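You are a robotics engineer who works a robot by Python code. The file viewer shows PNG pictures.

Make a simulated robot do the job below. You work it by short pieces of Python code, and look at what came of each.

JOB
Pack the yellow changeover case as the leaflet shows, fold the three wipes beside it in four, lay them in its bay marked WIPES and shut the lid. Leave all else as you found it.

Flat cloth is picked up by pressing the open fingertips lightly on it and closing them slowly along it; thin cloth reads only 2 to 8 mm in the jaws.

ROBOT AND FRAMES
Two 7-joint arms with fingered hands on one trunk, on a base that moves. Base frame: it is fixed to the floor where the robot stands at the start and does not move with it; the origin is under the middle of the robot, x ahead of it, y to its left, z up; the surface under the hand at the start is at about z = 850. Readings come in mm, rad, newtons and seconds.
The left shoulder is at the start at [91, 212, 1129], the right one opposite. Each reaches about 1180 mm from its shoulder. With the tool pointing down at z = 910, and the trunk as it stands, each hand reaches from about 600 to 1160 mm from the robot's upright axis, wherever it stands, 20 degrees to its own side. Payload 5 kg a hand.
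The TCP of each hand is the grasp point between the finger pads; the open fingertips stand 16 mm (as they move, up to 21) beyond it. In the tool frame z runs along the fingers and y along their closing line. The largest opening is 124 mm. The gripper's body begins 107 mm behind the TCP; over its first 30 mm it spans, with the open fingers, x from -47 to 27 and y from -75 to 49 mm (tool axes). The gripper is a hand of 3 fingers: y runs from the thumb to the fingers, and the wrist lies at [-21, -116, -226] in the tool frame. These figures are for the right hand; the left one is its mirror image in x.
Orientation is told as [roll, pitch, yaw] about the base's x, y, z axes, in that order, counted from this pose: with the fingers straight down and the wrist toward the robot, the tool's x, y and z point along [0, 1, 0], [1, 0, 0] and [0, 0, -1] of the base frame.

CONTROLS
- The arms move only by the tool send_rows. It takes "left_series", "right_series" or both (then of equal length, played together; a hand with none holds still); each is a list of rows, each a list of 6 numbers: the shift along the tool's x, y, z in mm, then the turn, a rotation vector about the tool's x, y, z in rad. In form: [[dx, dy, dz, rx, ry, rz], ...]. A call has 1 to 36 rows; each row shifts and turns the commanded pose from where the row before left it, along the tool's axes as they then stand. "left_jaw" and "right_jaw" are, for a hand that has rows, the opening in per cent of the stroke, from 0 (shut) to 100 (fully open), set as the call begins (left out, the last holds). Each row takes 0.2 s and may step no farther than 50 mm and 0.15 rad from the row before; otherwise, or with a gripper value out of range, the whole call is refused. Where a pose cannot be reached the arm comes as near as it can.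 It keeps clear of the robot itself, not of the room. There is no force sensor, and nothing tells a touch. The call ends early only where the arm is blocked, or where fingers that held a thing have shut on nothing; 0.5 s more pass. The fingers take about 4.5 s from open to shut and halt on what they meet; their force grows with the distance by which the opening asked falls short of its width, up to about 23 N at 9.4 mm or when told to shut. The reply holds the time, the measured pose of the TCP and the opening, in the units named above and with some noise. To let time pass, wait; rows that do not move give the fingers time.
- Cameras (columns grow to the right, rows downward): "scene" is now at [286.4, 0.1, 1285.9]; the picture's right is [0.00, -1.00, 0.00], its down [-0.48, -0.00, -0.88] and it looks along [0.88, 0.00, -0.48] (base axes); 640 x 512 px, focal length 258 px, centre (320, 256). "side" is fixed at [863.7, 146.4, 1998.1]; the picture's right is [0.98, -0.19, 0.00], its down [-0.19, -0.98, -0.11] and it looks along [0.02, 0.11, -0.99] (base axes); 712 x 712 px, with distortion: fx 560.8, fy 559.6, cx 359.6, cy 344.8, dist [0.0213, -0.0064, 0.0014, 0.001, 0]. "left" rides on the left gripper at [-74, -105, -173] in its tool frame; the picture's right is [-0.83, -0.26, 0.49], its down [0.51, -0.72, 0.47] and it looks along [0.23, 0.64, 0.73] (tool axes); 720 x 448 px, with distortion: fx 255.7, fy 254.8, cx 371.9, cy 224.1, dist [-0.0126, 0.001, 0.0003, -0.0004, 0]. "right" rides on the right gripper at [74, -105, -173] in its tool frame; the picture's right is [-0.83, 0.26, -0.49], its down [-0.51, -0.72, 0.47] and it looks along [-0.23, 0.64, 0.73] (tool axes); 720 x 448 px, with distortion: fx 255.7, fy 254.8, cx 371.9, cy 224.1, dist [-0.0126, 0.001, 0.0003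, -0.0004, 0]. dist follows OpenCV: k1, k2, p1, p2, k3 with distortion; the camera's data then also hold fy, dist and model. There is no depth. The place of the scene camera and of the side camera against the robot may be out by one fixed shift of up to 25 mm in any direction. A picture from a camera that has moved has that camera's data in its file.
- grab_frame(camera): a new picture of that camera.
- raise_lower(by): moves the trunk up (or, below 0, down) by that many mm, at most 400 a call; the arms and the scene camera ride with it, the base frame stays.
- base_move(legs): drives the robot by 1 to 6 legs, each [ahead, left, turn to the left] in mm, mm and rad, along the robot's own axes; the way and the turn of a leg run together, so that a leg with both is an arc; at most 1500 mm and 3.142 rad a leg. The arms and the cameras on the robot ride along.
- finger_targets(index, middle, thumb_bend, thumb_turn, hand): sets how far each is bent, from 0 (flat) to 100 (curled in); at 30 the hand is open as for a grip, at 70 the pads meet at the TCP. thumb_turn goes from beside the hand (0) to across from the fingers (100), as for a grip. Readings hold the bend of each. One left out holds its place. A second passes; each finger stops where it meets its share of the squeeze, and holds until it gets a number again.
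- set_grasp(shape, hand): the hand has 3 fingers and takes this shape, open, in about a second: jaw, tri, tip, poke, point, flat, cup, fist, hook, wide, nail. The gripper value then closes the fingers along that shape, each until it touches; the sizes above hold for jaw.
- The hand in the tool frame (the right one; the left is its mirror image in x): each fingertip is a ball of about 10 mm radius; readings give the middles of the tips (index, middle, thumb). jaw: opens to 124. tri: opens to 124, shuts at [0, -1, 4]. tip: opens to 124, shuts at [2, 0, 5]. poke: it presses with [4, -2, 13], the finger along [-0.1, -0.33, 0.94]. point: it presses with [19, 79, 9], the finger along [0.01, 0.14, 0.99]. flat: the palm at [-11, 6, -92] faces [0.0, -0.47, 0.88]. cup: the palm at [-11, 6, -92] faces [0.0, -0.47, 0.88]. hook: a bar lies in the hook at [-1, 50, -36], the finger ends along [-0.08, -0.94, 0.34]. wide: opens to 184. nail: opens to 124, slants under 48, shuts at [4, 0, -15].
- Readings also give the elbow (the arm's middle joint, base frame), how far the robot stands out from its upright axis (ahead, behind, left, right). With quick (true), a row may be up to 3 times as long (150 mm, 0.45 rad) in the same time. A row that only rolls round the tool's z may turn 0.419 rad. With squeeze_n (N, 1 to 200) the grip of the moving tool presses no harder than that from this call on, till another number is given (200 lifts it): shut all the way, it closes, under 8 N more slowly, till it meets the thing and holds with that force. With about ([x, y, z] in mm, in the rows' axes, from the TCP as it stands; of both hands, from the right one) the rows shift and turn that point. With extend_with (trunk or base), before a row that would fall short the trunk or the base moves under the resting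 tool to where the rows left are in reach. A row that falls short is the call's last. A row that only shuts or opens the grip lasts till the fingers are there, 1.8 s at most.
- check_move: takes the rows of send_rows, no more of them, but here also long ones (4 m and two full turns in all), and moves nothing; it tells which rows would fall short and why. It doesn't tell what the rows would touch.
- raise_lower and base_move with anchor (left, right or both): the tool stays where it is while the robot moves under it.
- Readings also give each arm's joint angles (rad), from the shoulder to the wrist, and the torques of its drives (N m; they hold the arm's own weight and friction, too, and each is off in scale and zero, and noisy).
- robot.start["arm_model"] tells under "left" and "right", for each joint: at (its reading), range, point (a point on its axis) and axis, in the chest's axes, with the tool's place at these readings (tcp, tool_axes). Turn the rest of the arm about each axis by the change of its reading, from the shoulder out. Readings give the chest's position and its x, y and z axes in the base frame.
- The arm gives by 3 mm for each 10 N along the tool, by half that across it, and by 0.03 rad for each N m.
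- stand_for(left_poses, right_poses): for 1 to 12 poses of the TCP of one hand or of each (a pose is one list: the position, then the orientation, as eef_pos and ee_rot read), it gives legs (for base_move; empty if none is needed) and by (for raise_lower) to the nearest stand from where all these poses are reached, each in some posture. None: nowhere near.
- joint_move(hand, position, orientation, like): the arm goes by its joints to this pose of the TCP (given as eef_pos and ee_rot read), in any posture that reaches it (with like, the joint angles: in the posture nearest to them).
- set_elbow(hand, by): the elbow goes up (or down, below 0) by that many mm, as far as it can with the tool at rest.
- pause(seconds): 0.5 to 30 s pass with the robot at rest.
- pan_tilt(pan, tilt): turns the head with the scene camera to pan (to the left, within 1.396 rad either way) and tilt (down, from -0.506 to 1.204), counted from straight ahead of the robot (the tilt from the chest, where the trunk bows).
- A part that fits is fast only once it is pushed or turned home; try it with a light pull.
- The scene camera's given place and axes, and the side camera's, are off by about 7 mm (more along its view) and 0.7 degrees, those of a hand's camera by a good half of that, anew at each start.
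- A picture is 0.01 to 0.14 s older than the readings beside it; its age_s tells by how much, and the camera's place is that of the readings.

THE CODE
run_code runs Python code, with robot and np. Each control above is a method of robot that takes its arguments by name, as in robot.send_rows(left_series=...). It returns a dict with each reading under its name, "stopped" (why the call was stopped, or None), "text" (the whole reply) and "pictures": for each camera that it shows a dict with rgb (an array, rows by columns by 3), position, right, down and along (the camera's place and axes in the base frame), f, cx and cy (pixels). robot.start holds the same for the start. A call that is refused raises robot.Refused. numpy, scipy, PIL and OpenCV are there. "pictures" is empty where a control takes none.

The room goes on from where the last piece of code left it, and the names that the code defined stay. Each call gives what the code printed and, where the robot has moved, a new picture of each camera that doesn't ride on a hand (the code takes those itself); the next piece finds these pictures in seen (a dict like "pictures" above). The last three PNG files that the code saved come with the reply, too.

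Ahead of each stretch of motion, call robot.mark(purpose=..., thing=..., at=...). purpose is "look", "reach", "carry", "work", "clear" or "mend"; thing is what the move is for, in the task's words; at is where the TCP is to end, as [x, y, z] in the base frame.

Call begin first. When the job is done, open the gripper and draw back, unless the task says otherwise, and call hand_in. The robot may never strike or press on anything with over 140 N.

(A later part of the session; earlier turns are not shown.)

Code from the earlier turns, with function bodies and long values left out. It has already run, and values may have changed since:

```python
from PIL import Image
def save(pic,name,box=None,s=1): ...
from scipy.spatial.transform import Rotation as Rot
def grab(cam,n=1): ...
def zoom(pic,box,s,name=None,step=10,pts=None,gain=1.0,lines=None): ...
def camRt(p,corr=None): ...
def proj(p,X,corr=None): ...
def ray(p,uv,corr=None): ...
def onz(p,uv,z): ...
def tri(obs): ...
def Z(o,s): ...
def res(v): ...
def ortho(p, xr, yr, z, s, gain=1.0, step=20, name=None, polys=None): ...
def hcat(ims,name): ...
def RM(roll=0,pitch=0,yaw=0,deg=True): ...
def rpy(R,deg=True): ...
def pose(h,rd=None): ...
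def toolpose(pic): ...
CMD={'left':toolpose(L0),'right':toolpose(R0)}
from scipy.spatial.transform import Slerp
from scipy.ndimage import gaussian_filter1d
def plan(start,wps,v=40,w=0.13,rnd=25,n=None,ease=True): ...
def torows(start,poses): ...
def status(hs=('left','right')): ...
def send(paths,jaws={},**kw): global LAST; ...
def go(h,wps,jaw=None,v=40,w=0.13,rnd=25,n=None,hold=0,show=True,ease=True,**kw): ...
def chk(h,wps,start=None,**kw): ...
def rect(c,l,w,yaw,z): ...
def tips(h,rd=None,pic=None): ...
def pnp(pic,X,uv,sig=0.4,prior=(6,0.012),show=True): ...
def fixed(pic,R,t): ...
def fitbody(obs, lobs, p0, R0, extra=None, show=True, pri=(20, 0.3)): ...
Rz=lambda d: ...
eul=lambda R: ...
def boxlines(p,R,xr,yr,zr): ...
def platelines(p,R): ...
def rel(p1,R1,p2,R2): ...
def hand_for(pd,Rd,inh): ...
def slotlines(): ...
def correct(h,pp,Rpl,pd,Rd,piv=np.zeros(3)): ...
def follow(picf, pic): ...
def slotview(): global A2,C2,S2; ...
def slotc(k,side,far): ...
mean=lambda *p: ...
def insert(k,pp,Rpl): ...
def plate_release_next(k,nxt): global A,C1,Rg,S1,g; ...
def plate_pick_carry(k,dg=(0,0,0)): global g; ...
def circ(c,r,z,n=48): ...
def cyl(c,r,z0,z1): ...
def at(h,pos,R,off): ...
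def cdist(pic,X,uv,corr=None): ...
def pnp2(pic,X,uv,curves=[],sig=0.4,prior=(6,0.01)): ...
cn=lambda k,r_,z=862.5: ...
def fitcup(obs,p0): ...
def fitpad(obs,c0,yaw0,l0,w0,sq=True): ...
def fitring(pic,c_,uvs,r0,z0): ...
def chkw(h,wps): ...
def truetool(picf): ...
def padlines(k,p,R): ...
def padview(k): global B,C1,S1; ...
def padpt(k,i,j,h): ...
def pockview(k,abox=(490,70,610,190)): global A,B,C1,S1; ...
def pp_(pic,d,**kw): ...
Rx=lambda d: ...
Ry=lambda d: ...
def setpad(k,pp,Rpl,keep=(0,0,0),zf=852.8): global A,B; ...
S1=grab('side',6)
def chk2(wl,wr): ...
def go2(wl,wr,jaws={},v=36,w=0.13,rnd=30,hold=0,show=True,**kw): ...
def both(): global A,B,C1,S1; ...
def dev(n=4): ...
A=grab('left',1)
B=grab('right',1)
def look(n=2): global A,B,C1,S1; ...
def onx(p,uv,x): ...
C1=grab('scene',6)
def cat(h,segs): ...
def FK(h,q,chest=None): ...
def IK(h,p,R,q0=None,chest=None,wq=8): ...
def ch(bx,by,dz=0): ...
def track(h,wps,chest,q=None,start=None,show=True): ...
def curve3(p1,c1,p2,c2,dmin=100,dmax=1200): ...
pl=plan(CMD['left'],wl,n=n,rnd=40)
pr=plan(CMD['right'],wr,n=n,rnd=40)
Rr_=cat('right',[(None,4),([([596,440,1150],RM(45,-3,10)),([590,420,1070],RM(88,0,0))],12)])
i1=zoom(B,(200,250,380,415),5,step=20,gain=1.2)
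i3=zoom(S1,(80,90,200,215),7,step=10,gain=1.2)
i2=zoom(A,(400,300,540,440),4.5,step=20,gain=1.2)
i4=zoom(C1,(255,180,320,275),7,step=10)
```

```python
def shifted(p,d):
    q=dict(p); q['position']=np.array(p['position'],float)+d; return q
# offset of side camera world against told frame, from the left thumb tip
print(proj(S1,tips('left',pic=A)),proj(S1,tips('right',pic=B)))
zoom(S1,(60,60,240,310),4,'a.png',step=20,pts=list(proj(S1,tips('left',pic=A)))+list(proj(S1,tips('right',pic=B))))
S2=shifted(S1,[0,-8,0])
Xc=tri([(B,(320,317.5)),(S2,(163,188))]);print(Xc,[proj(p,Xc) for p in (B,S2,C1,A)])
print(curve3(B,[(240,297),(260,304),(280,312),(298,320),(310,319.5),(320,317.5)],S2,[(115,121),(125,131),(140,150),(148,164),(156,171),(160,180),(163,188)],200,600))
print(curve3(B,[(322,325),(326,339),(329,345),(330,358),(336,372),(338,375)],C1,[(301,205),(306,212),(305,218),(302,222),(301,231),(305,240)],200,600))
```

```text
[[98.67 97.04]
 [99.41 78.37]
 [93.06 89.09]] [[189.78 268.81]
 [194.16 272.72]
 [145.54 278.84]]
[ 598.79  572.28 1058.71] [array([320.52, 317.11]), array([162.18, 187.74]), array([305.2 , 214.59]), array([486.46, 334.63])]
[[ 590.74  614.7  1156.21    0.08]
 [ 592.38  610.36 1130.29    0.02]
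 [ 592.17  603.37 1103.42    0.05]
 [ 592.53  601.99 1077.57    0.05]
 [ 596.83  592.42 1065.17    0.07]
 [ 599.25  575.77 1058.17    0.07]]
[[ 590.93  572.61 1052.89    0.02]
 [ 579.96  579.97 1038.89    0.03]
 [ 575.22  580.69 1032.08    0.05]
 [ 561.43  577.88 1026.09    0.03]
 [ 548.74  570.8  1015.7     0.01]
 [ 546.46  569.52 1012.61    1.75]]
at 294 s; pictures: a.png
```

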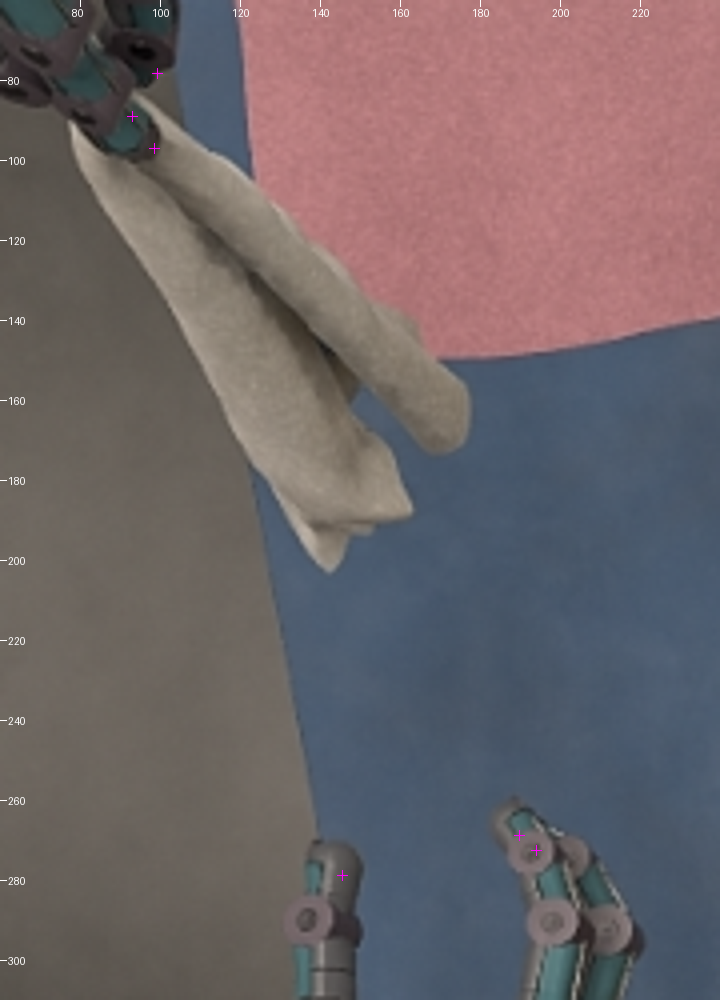

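```python
def frame(z,y):
    z=np.array(z,float);z/=np.linalg.norm(z);y=np.array(y,float);y-=z*(y@z);y/=np.linalg.norm(y);return np.c_[np.cross(y,z),y,z]
Rt=Rz(-55)
Rg=frame(Rt@np.array([-0.54,0.81,-0.15]),Rt@np.array([0.765,0.38,-0.35]));print(rpy(Rg),Rg)
Xp=np.array([650,640,1270])+Rt@(Xc-CMD['left'][0]);print(Xp)
wl=[([650,640,1270],Rt@CMD['left'][1])];wr=[(Xp-Rg[:,2]*75,Rg)]
track('left',wl,None);track('right',wr+[(Xp+Rg[:,2]*15,Rg)],None)
r=chk2(wl,wr)
```

```text
[ 80.49  22.87 -25.04] [[ 0.42  0.83  0.36]
 [-0.01 -0.39  0.92]
 [ 0.91 -0.39 -0.15]]
[ 599.57  593.96 1058.71]
left [ 650  640 1270] err 0.0 q [2.27, 0.44, -0.87, 0.97, 1.78, -1.5, -0.5] elbow [ 275.  930. 1198.] wrist [ 615.  811. 1455.]
right [ 573.  525. 1070.] err 0.0 q [1.56, 0.72, -0.8, 2.02, 0.71, -0.97, 2.34] elbow [163.  34. 935.] wrist [ 386.  363. 1130.]
right [ 605.  608. 1056.] err 0.0 q [1.6, 0.54, -0.87, 1.9, 0.59, -1.0, 2.37] elbow [209. 108. 920.] wrist [ 418.  446. 1116.]
every row is in reach
left fingertips at the last pose, as now bent (base frame): [[640.0, 631.0, 1267.0], [664.0, 643.0, 1266.0], [648.0, 645.0, 1264.0]]
right fingertips at the last pose, as now bent (base frame): [[609.0, 514.0, 1062.0], [599.0, 515.0, 1039.0], [541.0, 544.0, 1084.0]]
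at 294 s; pictures: scene, side
```

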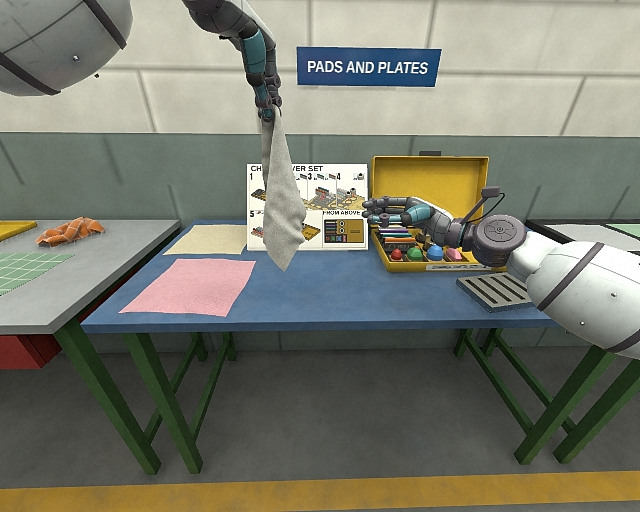

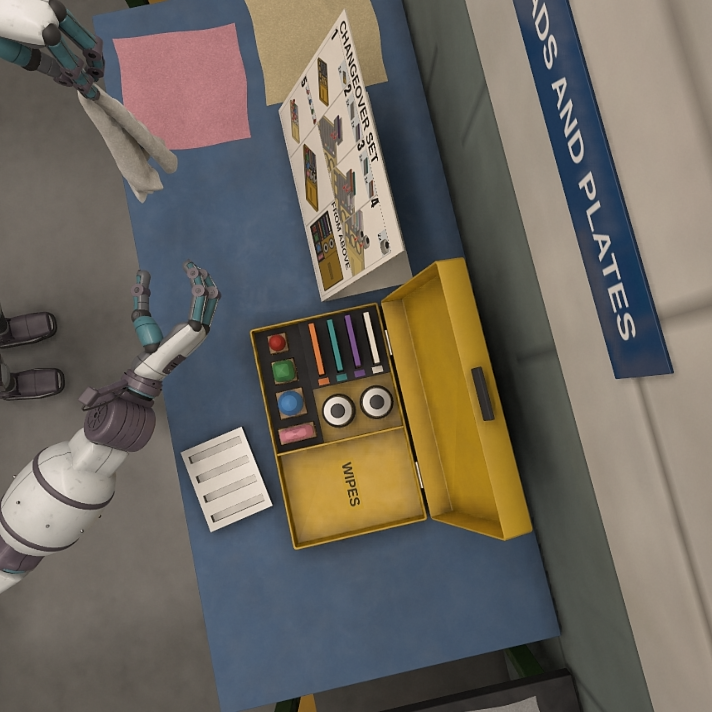

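```python
robot.mark(purpose='mend',thing='white wipe, neighbouring corner',at=[605,608,1056])
go2(wl,wr,{'right':38},v=20,w=0.08,hold=4)
look(1)
i1=zoom(B,(240,220,400,400),5,step=20,gain=1.2,pts=[proj(B,Xp)]);i1.save('a.png')
S2=shifted(S1,[0,-8,0])
i3=zoom(S1,(110,110,220,235),7,step=10,gain=1.2,pts=[proj(S2,Xp)]);i3.save('b.png')
i2=zoom(A,(380,280,560,448),4,step=20,gain=1.2,pts=[proj(A,Xp)]);i4=zoom(C1,(255,180,345,275),7,step=10,pts=[proj(C1,Xp)])
hcat([i2,i4],'c.png')
```

```text
left pos [ 649.9  640.3 1269.8] rpy [ -4.98 -15.07 -64.86] cmd [ 650.  640. 1270.] [ -5. -15. -65.] open 0.0 tips [[-12.7, 3.3, 4.9], [13.7, 3.3, 5.3], [1.6, -7.4, 4.6]] elbow [273.0, 933.0, 1200.8]
right pos [ 571.8  524.8 1069.8] rpy [ 80.62  22.8  -24.92] cmd [ 572.63  524.9  1070.13] [ 80.49  22.87 -25.04] open 47.1 tips [[9.3, 33.2, 5.0], [-15.6, 32.8, 5.6], [0.7, -34.5, 3.2]] elbow [160.0, 63.2, 892.0]
t 299.0 stopped None chest [-180.6, 539.1, 1139.8]
at 302 s; pictures: scene, side, a.png, b.png, c.png
```

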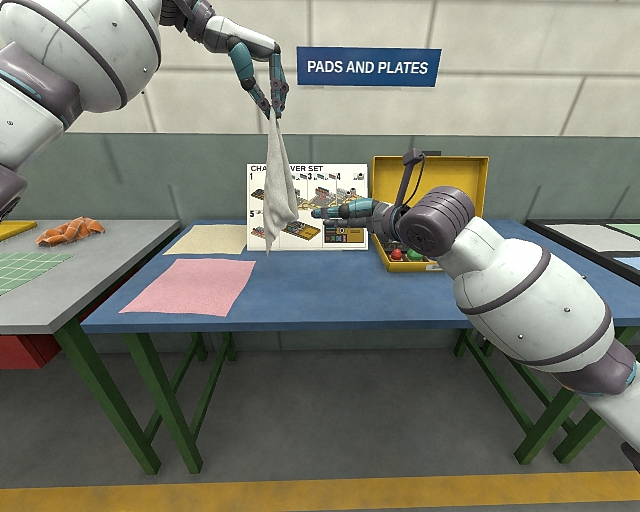

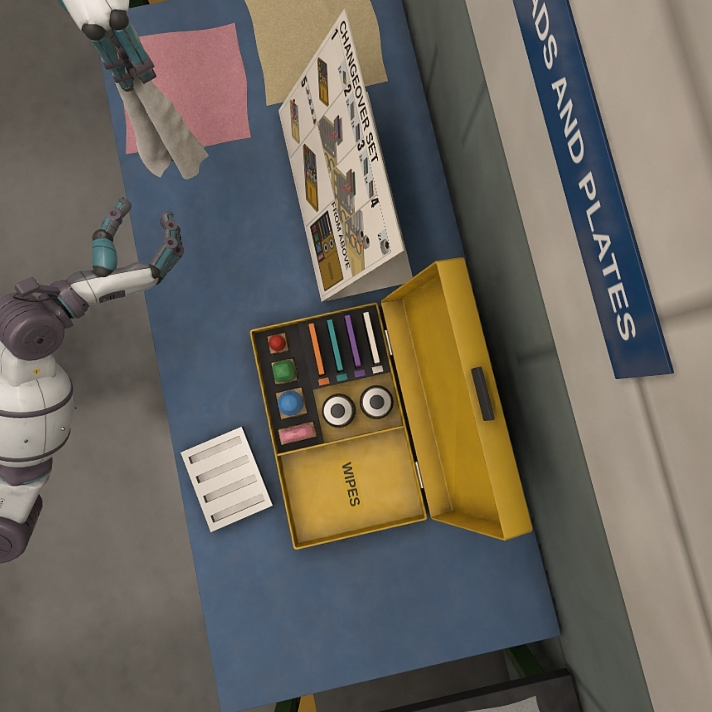

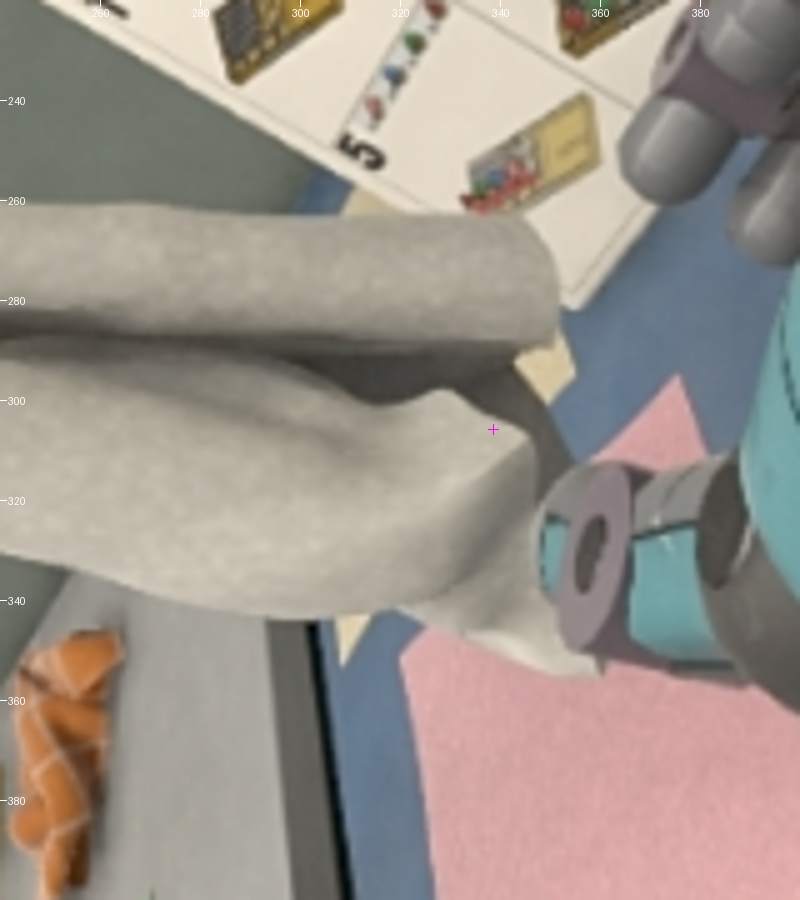

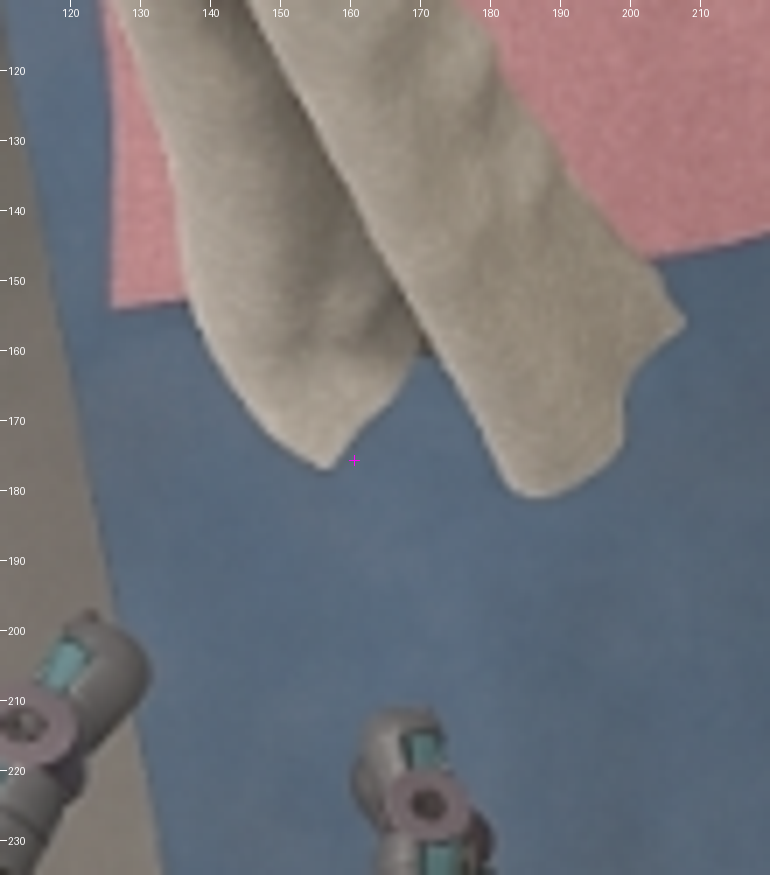

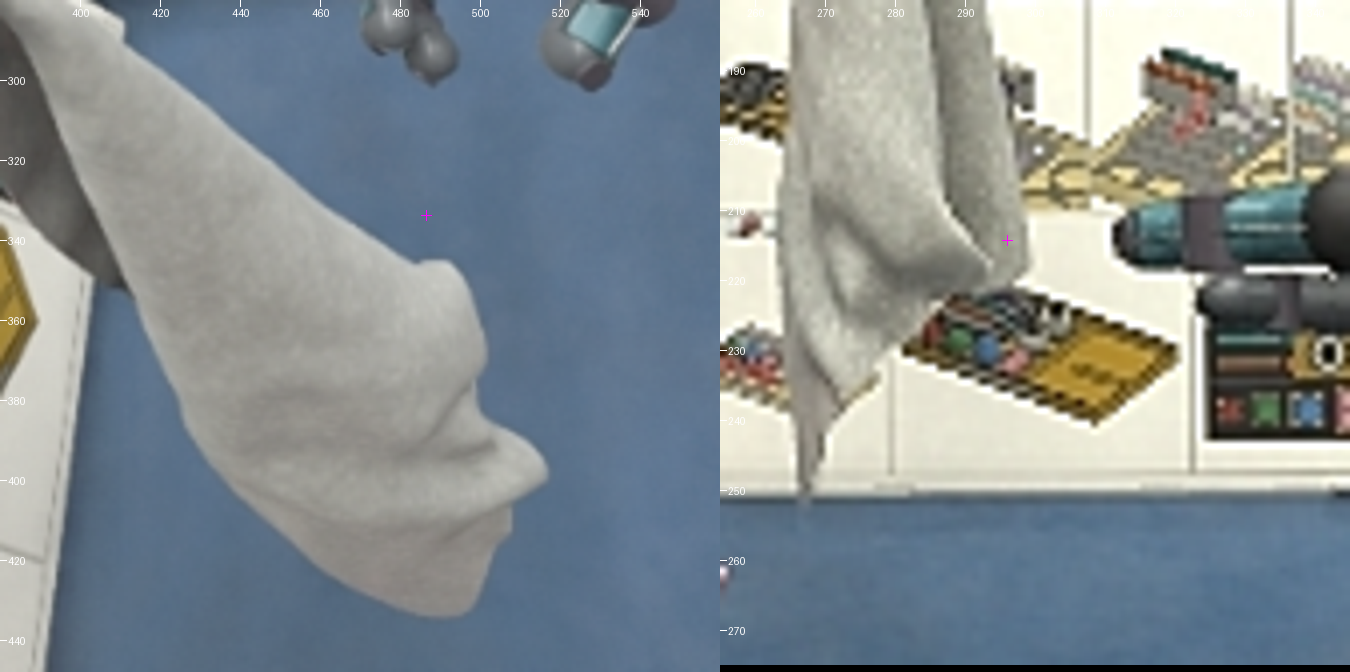

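```python
look(2)
i1=zoom(B,(290,270,380,360),7,step=10,gain=1.2)
i3=zoom(S1,(130,140,200,215),7,step=10,gain=1.2)
hcat([i1,i3],'a.png')
i2=zoom(A,(450,310,540,420),6,step=10,gain=1.2);i4=zoom(C1,(260,190,320,255),10,step=10)
hcat([i2,i4],'c.png')
```

```text
at 303 s; pictures: a.png, c.png
```

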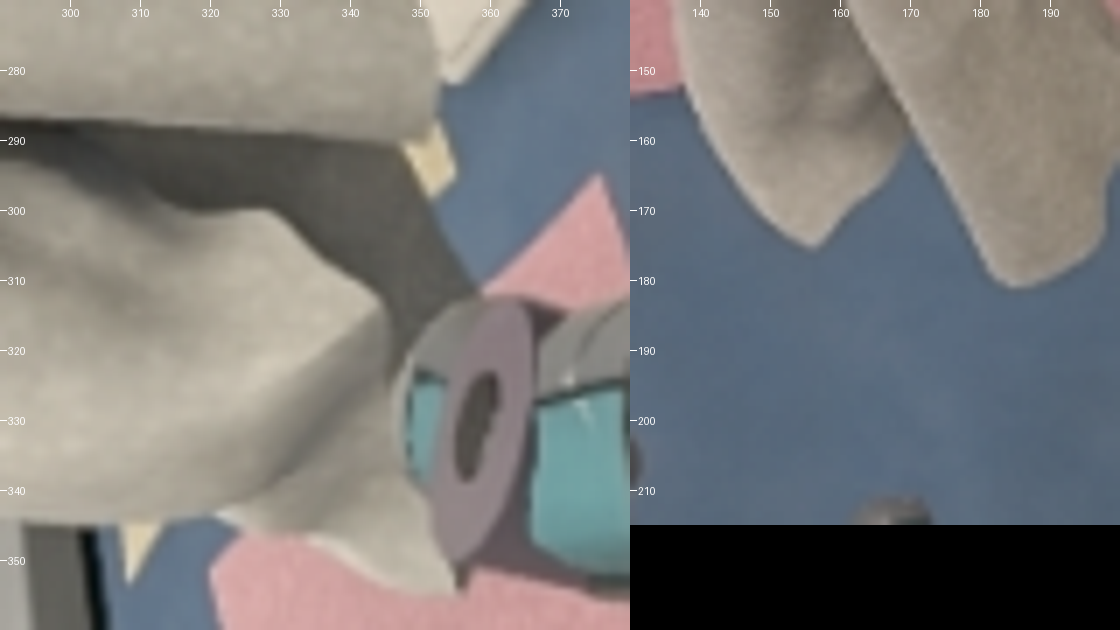

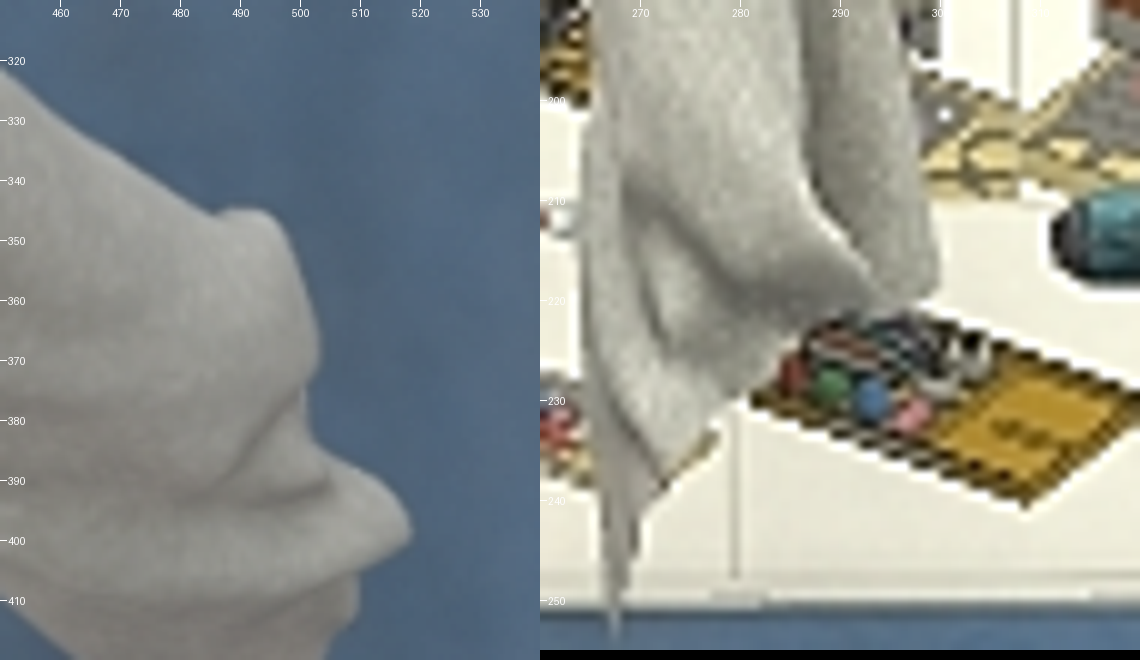

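```python
S2=shifted(S1,[0,-8,0]);p,R=toolpose(B);pl_=tips('left',pic=A).mean(0)
for obs in [[(B,(345,314)),(C1,(293.5,219))],[(B,(345,314)),(S2,(156.5,175.5))],[(B,(329,300)),(S2,(166,166))],[(B,(345,314)),(A,(503,368))],[(B,(329,300)),(A,(494,346))]]:
    X=tri(obs);print(X,(X-p)@R,np.linalg.norm(X-pl_),[proj(q,X) for q in (B,S2,C1,A)])
print(curve3(B,[(300,294),(316,300),(329,300),(337,307),(345,314)],C1,[(285.5,195),(286,206),(288,212),(291,215),(293.5,219)],150,500))
```

```text
[ 594.75  600.17 1048.75] [-10.4   -0.99  80.38] 226.18592838894648 [array([345.02, 314.  ]), array([159.35, 175.18]), array([293.48, 218.96]), array([492.59, 341.88])]
[ 591.87  597.11 1051.96] [-8.63 -3.47 76.06] 224.43521402908107 [array([344.5 , 314.57]), array([157.32, 176.39]), array([294.6 , 218.12]), array([494.28, 338.58])]
[ 613.63  605.5  1061.92] [ 9.37  7.63 90.05] 208.54664036944968 [array([328.31, 300.8 ]), array([167.08, 167.16]), array([291.79, 211.  ]), array([475.22, 341.18])]
[ 598.41  622.29 1030.86] [-25.43   0.52 104.76] 239.798614710672 [array([347.89, 323.26]), array([162.99, 167.13]), array([284.81, 225.28]), array([493.63, 364.64])]
[ 602.88  604.96 1059.99] [ 3.14 -0.4  86.01] 212.6840132455425 [array([332.03, 309.23]), array([161.31, 169.05]), array([291.6 , 213.27]), array([484.27, 341.71])]
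[[ 631.11  621.05 1085.55    0.03]
 [ 623.94  619.45 1068.02    0.03]
 [ 621.64  614.26 1054.69    0.01]
 [ 607.05  606.1  1052.24    0.03]
 [ 594.74  600.16 1048.78    0.02]]
at 303 s; pictures: none, as the robot has not moved
```

```python
p,R=CMD['right']
go('right',[(p+R@np.array([-7,2,50]),R),(p+R@np.array([-7,3,99]),R)],jaw=29,v=20,show=False)
B=grab('right');i1=zoom(B,(290,220,420,350),5,step=10,gain=1.2)
send({'right':[CMD['right']]*8},{'right':0})
status(['right'])
look(1)
i2=zoom(B,(290,220,420,350),5,step=10,gain=1.2)
hcat([i1,i2],'a.png')
i2=zoom(A,(430,290,550,420),5,step=10,gain=1.2);i4=zoom(C1,(255,185,330,255),9,step=10)
hcat([i2,i4],'c.png')
```

```text
right pos [ 607.2  615.  1046.6] rpy [ 80.67  22.92 -24.87] cmd [ 607.77  614.97 1047.52] [ 80.49  22.87 -25.04] open 0.0 tips [[9.5, 6.3, 6.5], [-16.4, 1.2, 2.5], [-2.9, -7.8, 3.5]] elbow [201.9, 142.1, 878.0]
t 309.8 stopped None chest [-180.5, 539.1, 1139.3]
at 310 s; pictures: scene, side, a.png, c.png
```

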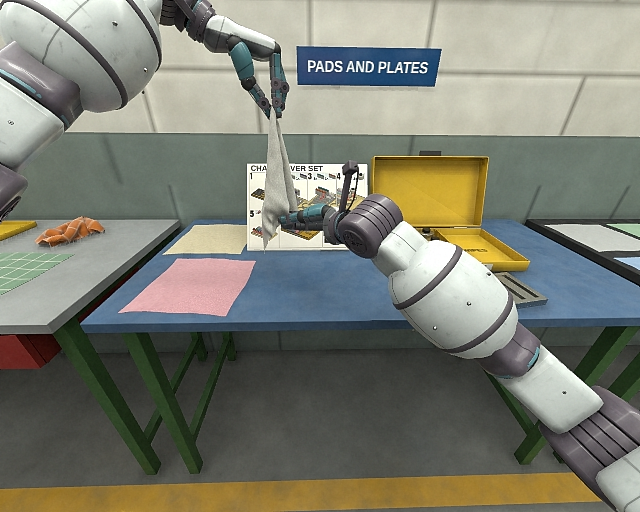

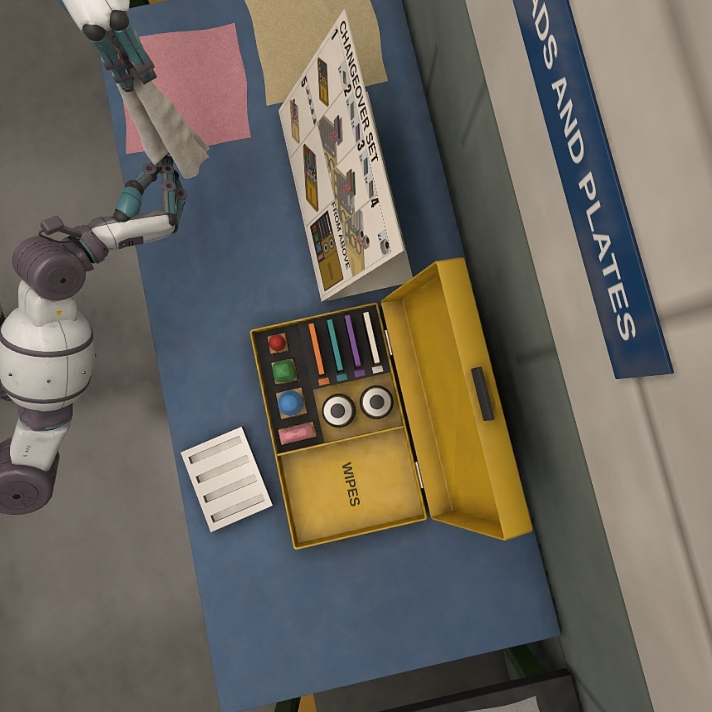

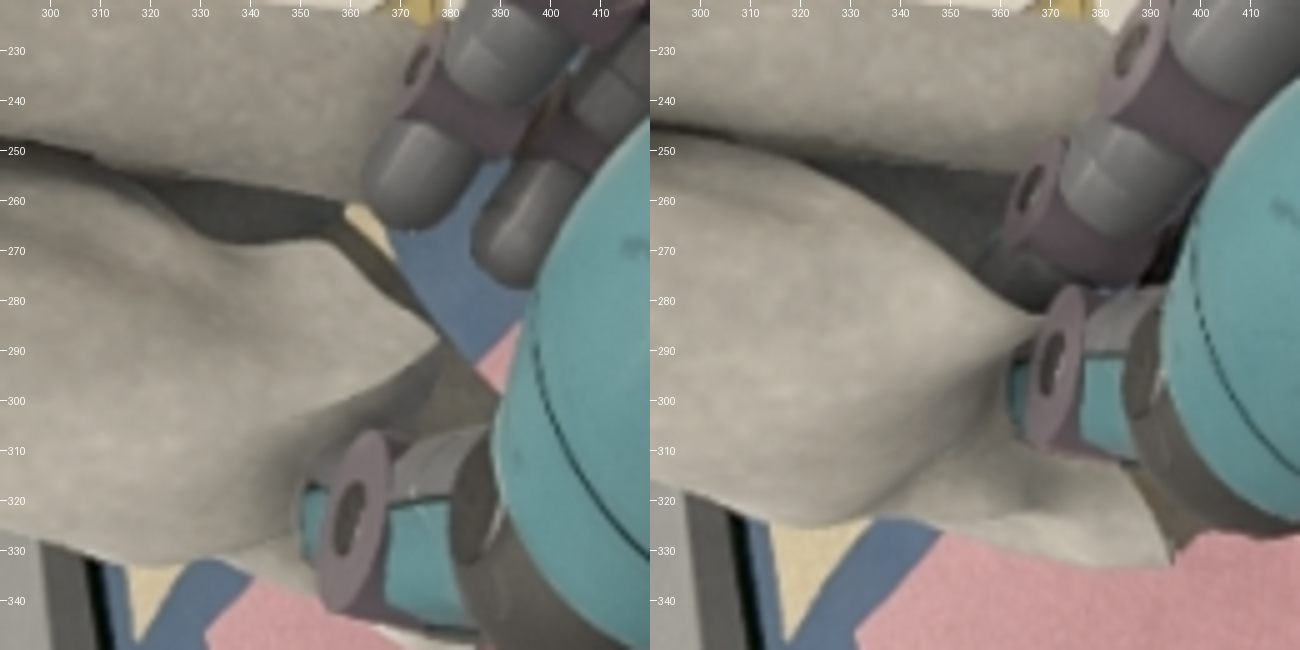

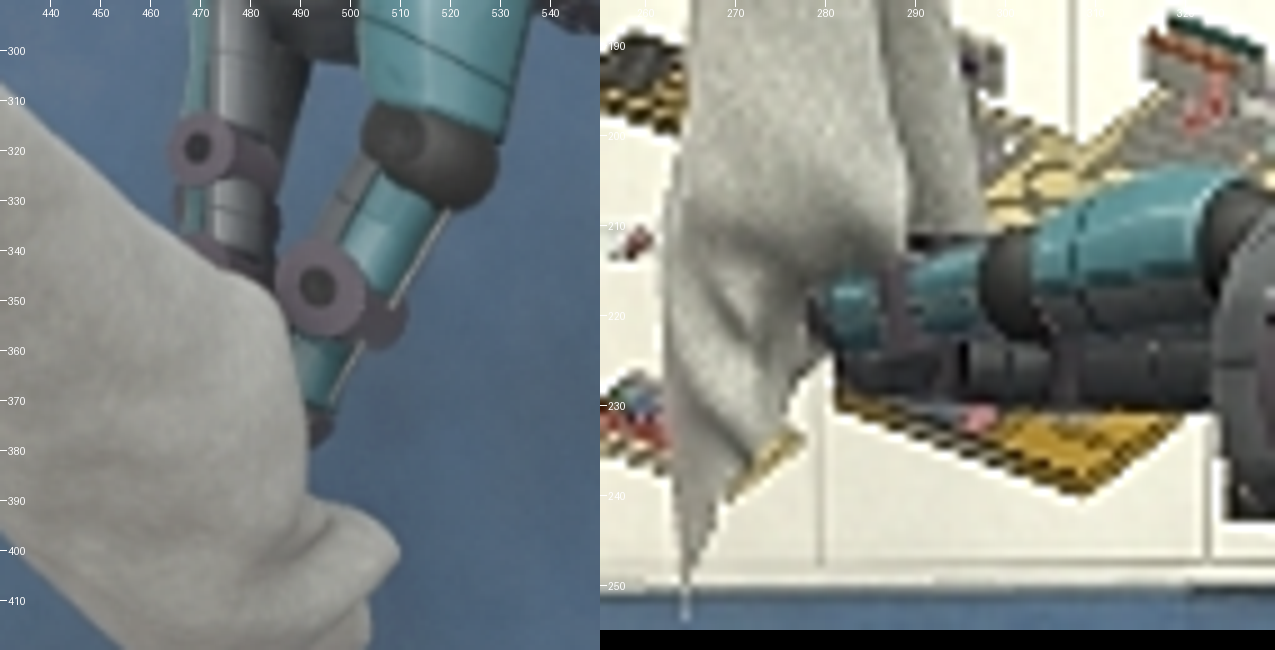

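```python
def pair(c,ang,d,Rl,Rr):
    u=Rz(ang)@np.array([0,1.,0]); c=np.array(c,float)
    return (c+u*d/2,Rl),(c-u*d/2,Rr)
for yl,yr in [(-90,-75),(-90,-60)]:
    P=[pair((590,560,1160),-30,210,RM(-10,0,-40),RM(35,0,-30)),
       pair((560,470,1130),-90,212,RM(0,0,yl),RM(25,0,yr)),
       pair((560,610,985),-90,212,RM(0,0,yl),RM(25,0,yr)),
       pair((560,485,878),-90,212,RM(0,30,yl),RM(25,30,yr))]
    wl=[a for a,b in P];wr=[b for a,b in P]
    track('left',wl,None);track('right',wr,None)
    r=chk2(wl,wr)
```

```text
left [ 642.  651. 1160.] err 0.0 q [2.22, 0.54, -1.06, 1.21, 1.59, -1.44, 0.03] elbow [ 259.  973. 1167.] wrist [ 592.  771. 1378.]
left [ 666.  470. 1130.] err 0.0 q [2.27, 0.07, -1.04, 0.63, 1.74, -1.61, -0.94] elbow [ 310.  756. 1197.] wrist [ 687.  586. 1355.]
left [666. 610. 985.] err 0.0 q [2.04, 0.35, -1.04, 0.92, 1.73, -1.55, -1.02] elbow [ 293.  889. 1090.] wrist [ 687.  726. 1210.]
left [666. 485. 878.] err 0.0 q [2.1, -0.02, -1.34, 0.64, 1.44, -1.58, -0.93] elbow [ 313.  708. 1104.] wrist [ 687.  472. 1131.]
right [ 538.  469. 1160.] err 0.0 q [1.99, 0.66, -0.88, 1.97, 0.9, -1.69, 1.74] elbow [ 232.   59. 1082.] wrist [ 364.  400. 1332.]
right [ 454.  470. 1130.] err 0.0 q [2.67, 0.52, -1.7, 1.99, 1.39, -1.96, 2.77] elbow [ 217.  120. 1335.] wrist [ 313.  552. 1325.]
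right [454. 610. 985.] err 11.7 q [2.42, 0.24, -1.72, 1.86, 1.26, -1.96, 2.95] elbow [ 296.  250. 1244.] wrist [ 321.  688. 1184.]
right [454. 485. 878.] err 0.0 q [2.02, 0.73, -1.46, 2.1, 1.1, -1.62, 2.89] elbow [ 214.   35. 1078.] wrist [ 342.  458. 1105.]
every row is in reach
left fingertips at the last pose, as now bent (base frame): [[652.0, 485.0, 873.0], [679.0, 484.0, 872.0], [667.0, 492.0, 878.0]]
right fingertips at the last pose, as now bent (base frame): [[465.0, 484.0, 873.0], [440.0, 484.0, 869.0], [450.0, 493.0, 877.0]]
left [ 642.  651. 1160.] err 0.0 q [2.22, 0.54, -1.06, 1.21, 1.59, -1.44, 0.03] elbow [ 259.  973. 1167.] wrist [ 592.  771. 1378.]
left [ 666.  470. 1130.] err 0.0 q [2.27, 0.07, -1.04, 0.63, 1.74, -1.61, -0.94] elbow [ 310.  756. 1197.] wrist [ 687.  586. 1355.]
left [666. 610. 985.] err 0.0 q [2.04, 0.35, -1.04, 0.92, 1.73, -1.55, -1.02] elbow [ 293.  889. 1090.] wrist [ 687.  726. 1210.]
left [666. 485. 878.] err 0.0 q [2.1, -0.02, -1.34, 0.64, 1.44, -1.58, -0.93] elbow [ 313.  708. 1104.] wrist [ 687.  472. 1131.]
right [ 538.  469. 1160.] err 0.0 q [1.99, 0.66, -0.88, 1.97, 0.9, -1.69, 1.74] elbow [ 232.   59. 1082.] wrist [ 364.  400. 1332.]
right [ 454.  470. 1130.] err 0.0 q [2.49, 0.62, -1.49, 2.07, 1.2, -1.96, 2.49] elbow [ 225.   80. 1264.] wrist [ 297.  513. 1325.]
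right [454. 610. 985.] err 0.0 q [2.32, 0.32, -1.62, 1.98, 1.06, -1.94, 2.74] elbow [ 296.  210. 1200.] wrist [ 297.  653. 1180.]
right [454. 485. 878.] err 0.0 q [2.08, 0.79, -1.52, 2.08, 1.15, -1.46, 2.6] elbow [ 199.   15. 1097.] wrist [ 353.  430. 1105.]
every row is in reach
left fingertips at the last pose, as now bent (base frame): [[652.0, 485.0, 873.0], [679.0, 484.0, 872.0], [667.0, 492.0, 878.0]]
right fingertips at the last pose, as now bent (base frame): [[465.0, 486.0, 873.0], [440.0, 481.0, 869.0], [448.0, 492.0, 877.0]]
at 310 s; pictures: scene, side
```

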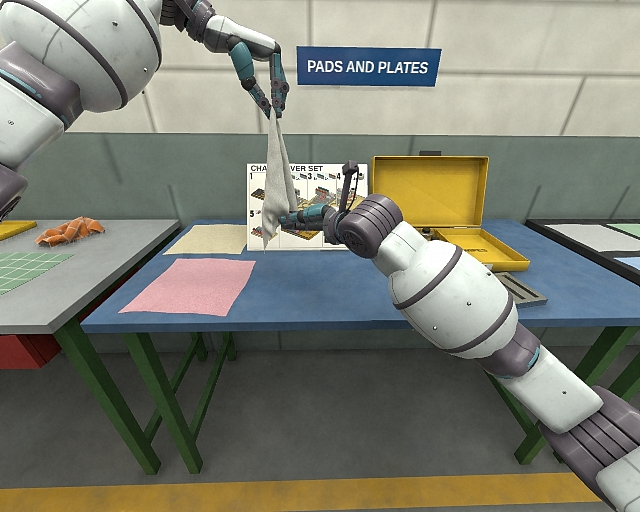

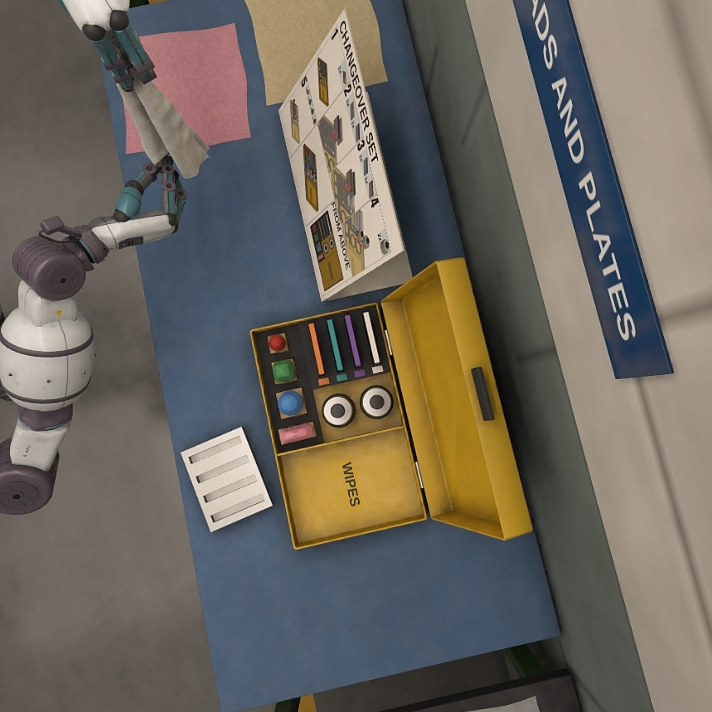

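```python
robot.mark(purpose='work',thing='white wipe, first fold',at=[558,420,1135])
wl=[([655,670,1235],RM(-5,-10,-55)),([655,630,1170],RM(-5,0,-55)),([672,520,1145],RM(0,5,-75)),([664,420,1135],RM(0,10,-90))]
wr=[([585,530,1095],RM(60,15,-25)),([525,465,1155],RM(35,8,-38)),([475,440,1145],RM(28,10,-58)),([452,420,1135],RM(25,12,-72))]
n=27
def sync(wl,wr,ns,rnd=1.2):
    """both hands through paired waypoints, ns rows per leg, smoothed in time"""
    out={}
    for h,w in (('left',wl),('right',wr)):
        if w is None: continue
        pts=[CMD[h]]+[(np.array(p,float),R) for p,R in w]; s=np.r_[0,np.cumsum(ns)]; K=20
        u=np.linspace(0,s[-1],s[-1]*K+1)
        X=np.stack([np.interp(u,s,[p[0][i] for p in pts]) for i in range(3)],1)
        Q=Slerp(s,Rot.from_matrix([p[1] for p in pts]))(np.clip(u,0,s[-1])).as_quat()
        for i in range(1,len(Q)):
            if Q[i]@Q[i-1]<0: Q[i]*=-1
        if rnd>0:
            pad=int(K*rnd*1.0)
            def sm(A_):
                B_=np.vstack([np.repeat(A_[:1],pad,0),A_,np.repeat(A_[-1:],pad,0)]); return gaussian_filter1d(B_,K*rnd*0.6,axis=0,mode='nearest')
            X=sm(X);Q=sm(Q)
        m=int(np.ceil((len(X)-1)/K)); f=np.linspace(0,len(X)-1,m+1)[1:].round().astype(int)
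        ps=[(X[i],Rot.from_quat(Q[i]).as_matrix()) for i in f]; ps[-1]=pts[-1]; out[h]=ps
    return out
def info(P):
    for h,ps in P.items():
        rw=np.array(torows(CMD[h],ps)); print(h,len(rw),'max step %.1f mm %.3f rad'%(np.linalg.norm(rw[:,:3],axis=1).max(),np.linalg.norm(rw[:,3:],axis=1).max()))
    if len(P)==2: print('dist',[int(np.linalg.norm(a[0]-b[0])) for a,b in zip(P['left'],P['right'])])
    r=robot.check_move(**{h+'_series':torows(CMD[h],ps) for h,ps in P.items()}); print(r['text'].split('\nleft fingertips')[0].split('\nright fingertips')[0][:600]); return r
P=sync(wl,wr,[6,7,6,6]);r=info(P)
```

```text
left 28 max step 19.0 mm 0.062 rad
right 28 max step 16.7 mm 0.066 rad
dist [225, 220, 212, 207, 205, 205, 206, 205, 201, 198, 198, 199, 202, 206, 207, 205, 204, 204, 206, 209, 210, 209, 208, 208, 208, 210, 211, 212]
every row is in reach
at 310 s; pictures: scene, side
```

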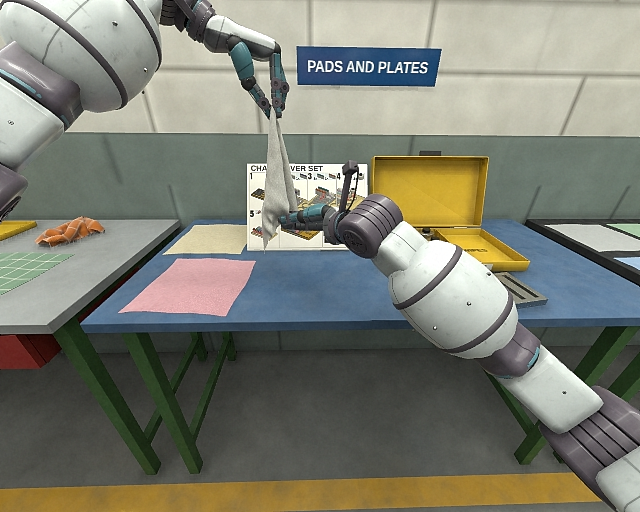

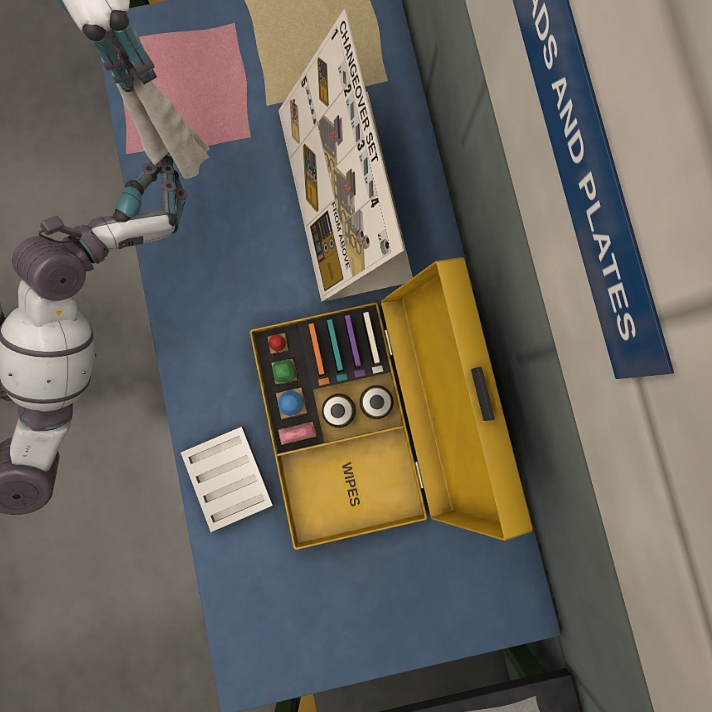

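```python
P=sync(wl,wr,[4,5,4,4]);send(P);status()
look(1)
Image.fromarray(A['rgb']).resize((1080,672)).save('a.png');Image.fromarray(B['rgb']).resize((1080,672)).save('b.png')
i4=zoom(C1,(300,130,460,330),4,step=20);i3=zoom(S1,(20,200,240,350),4,step=20);hcat([i4,i3],'c.png')
```

```text
left pos [ 662.8  419.7 1135. ] rpy [  0.11  10.03 -90.07] cmd [ 664.  420. 1135.] [  0.  10. -90.] open 0.0 tips [[-14.0, 1.2, 5.4], [13.7, 3.3, 5.3], [1.3, -5.3, 2.9]] elbow [286.9, 641.1, 1248.0]
right pos [ 451.1  420.3 1134.9] rpy [ 24.69  11.92 -71.91] cmd [ 452.  420. 1135.] [ 25.  12. -72.] open 0.0 tips [[9.2, 5.5, 6.0], [-16.4, 1.2, 2.5], [-2.9, -7.8, 3.5]] elbow [207.9, 42.1, 1233.9]
t 314.3 stopped None chest [-180.8, 539.6, 1139.5]
at 317 s; pictures: scene, side, a.png, b.png, c.png
```

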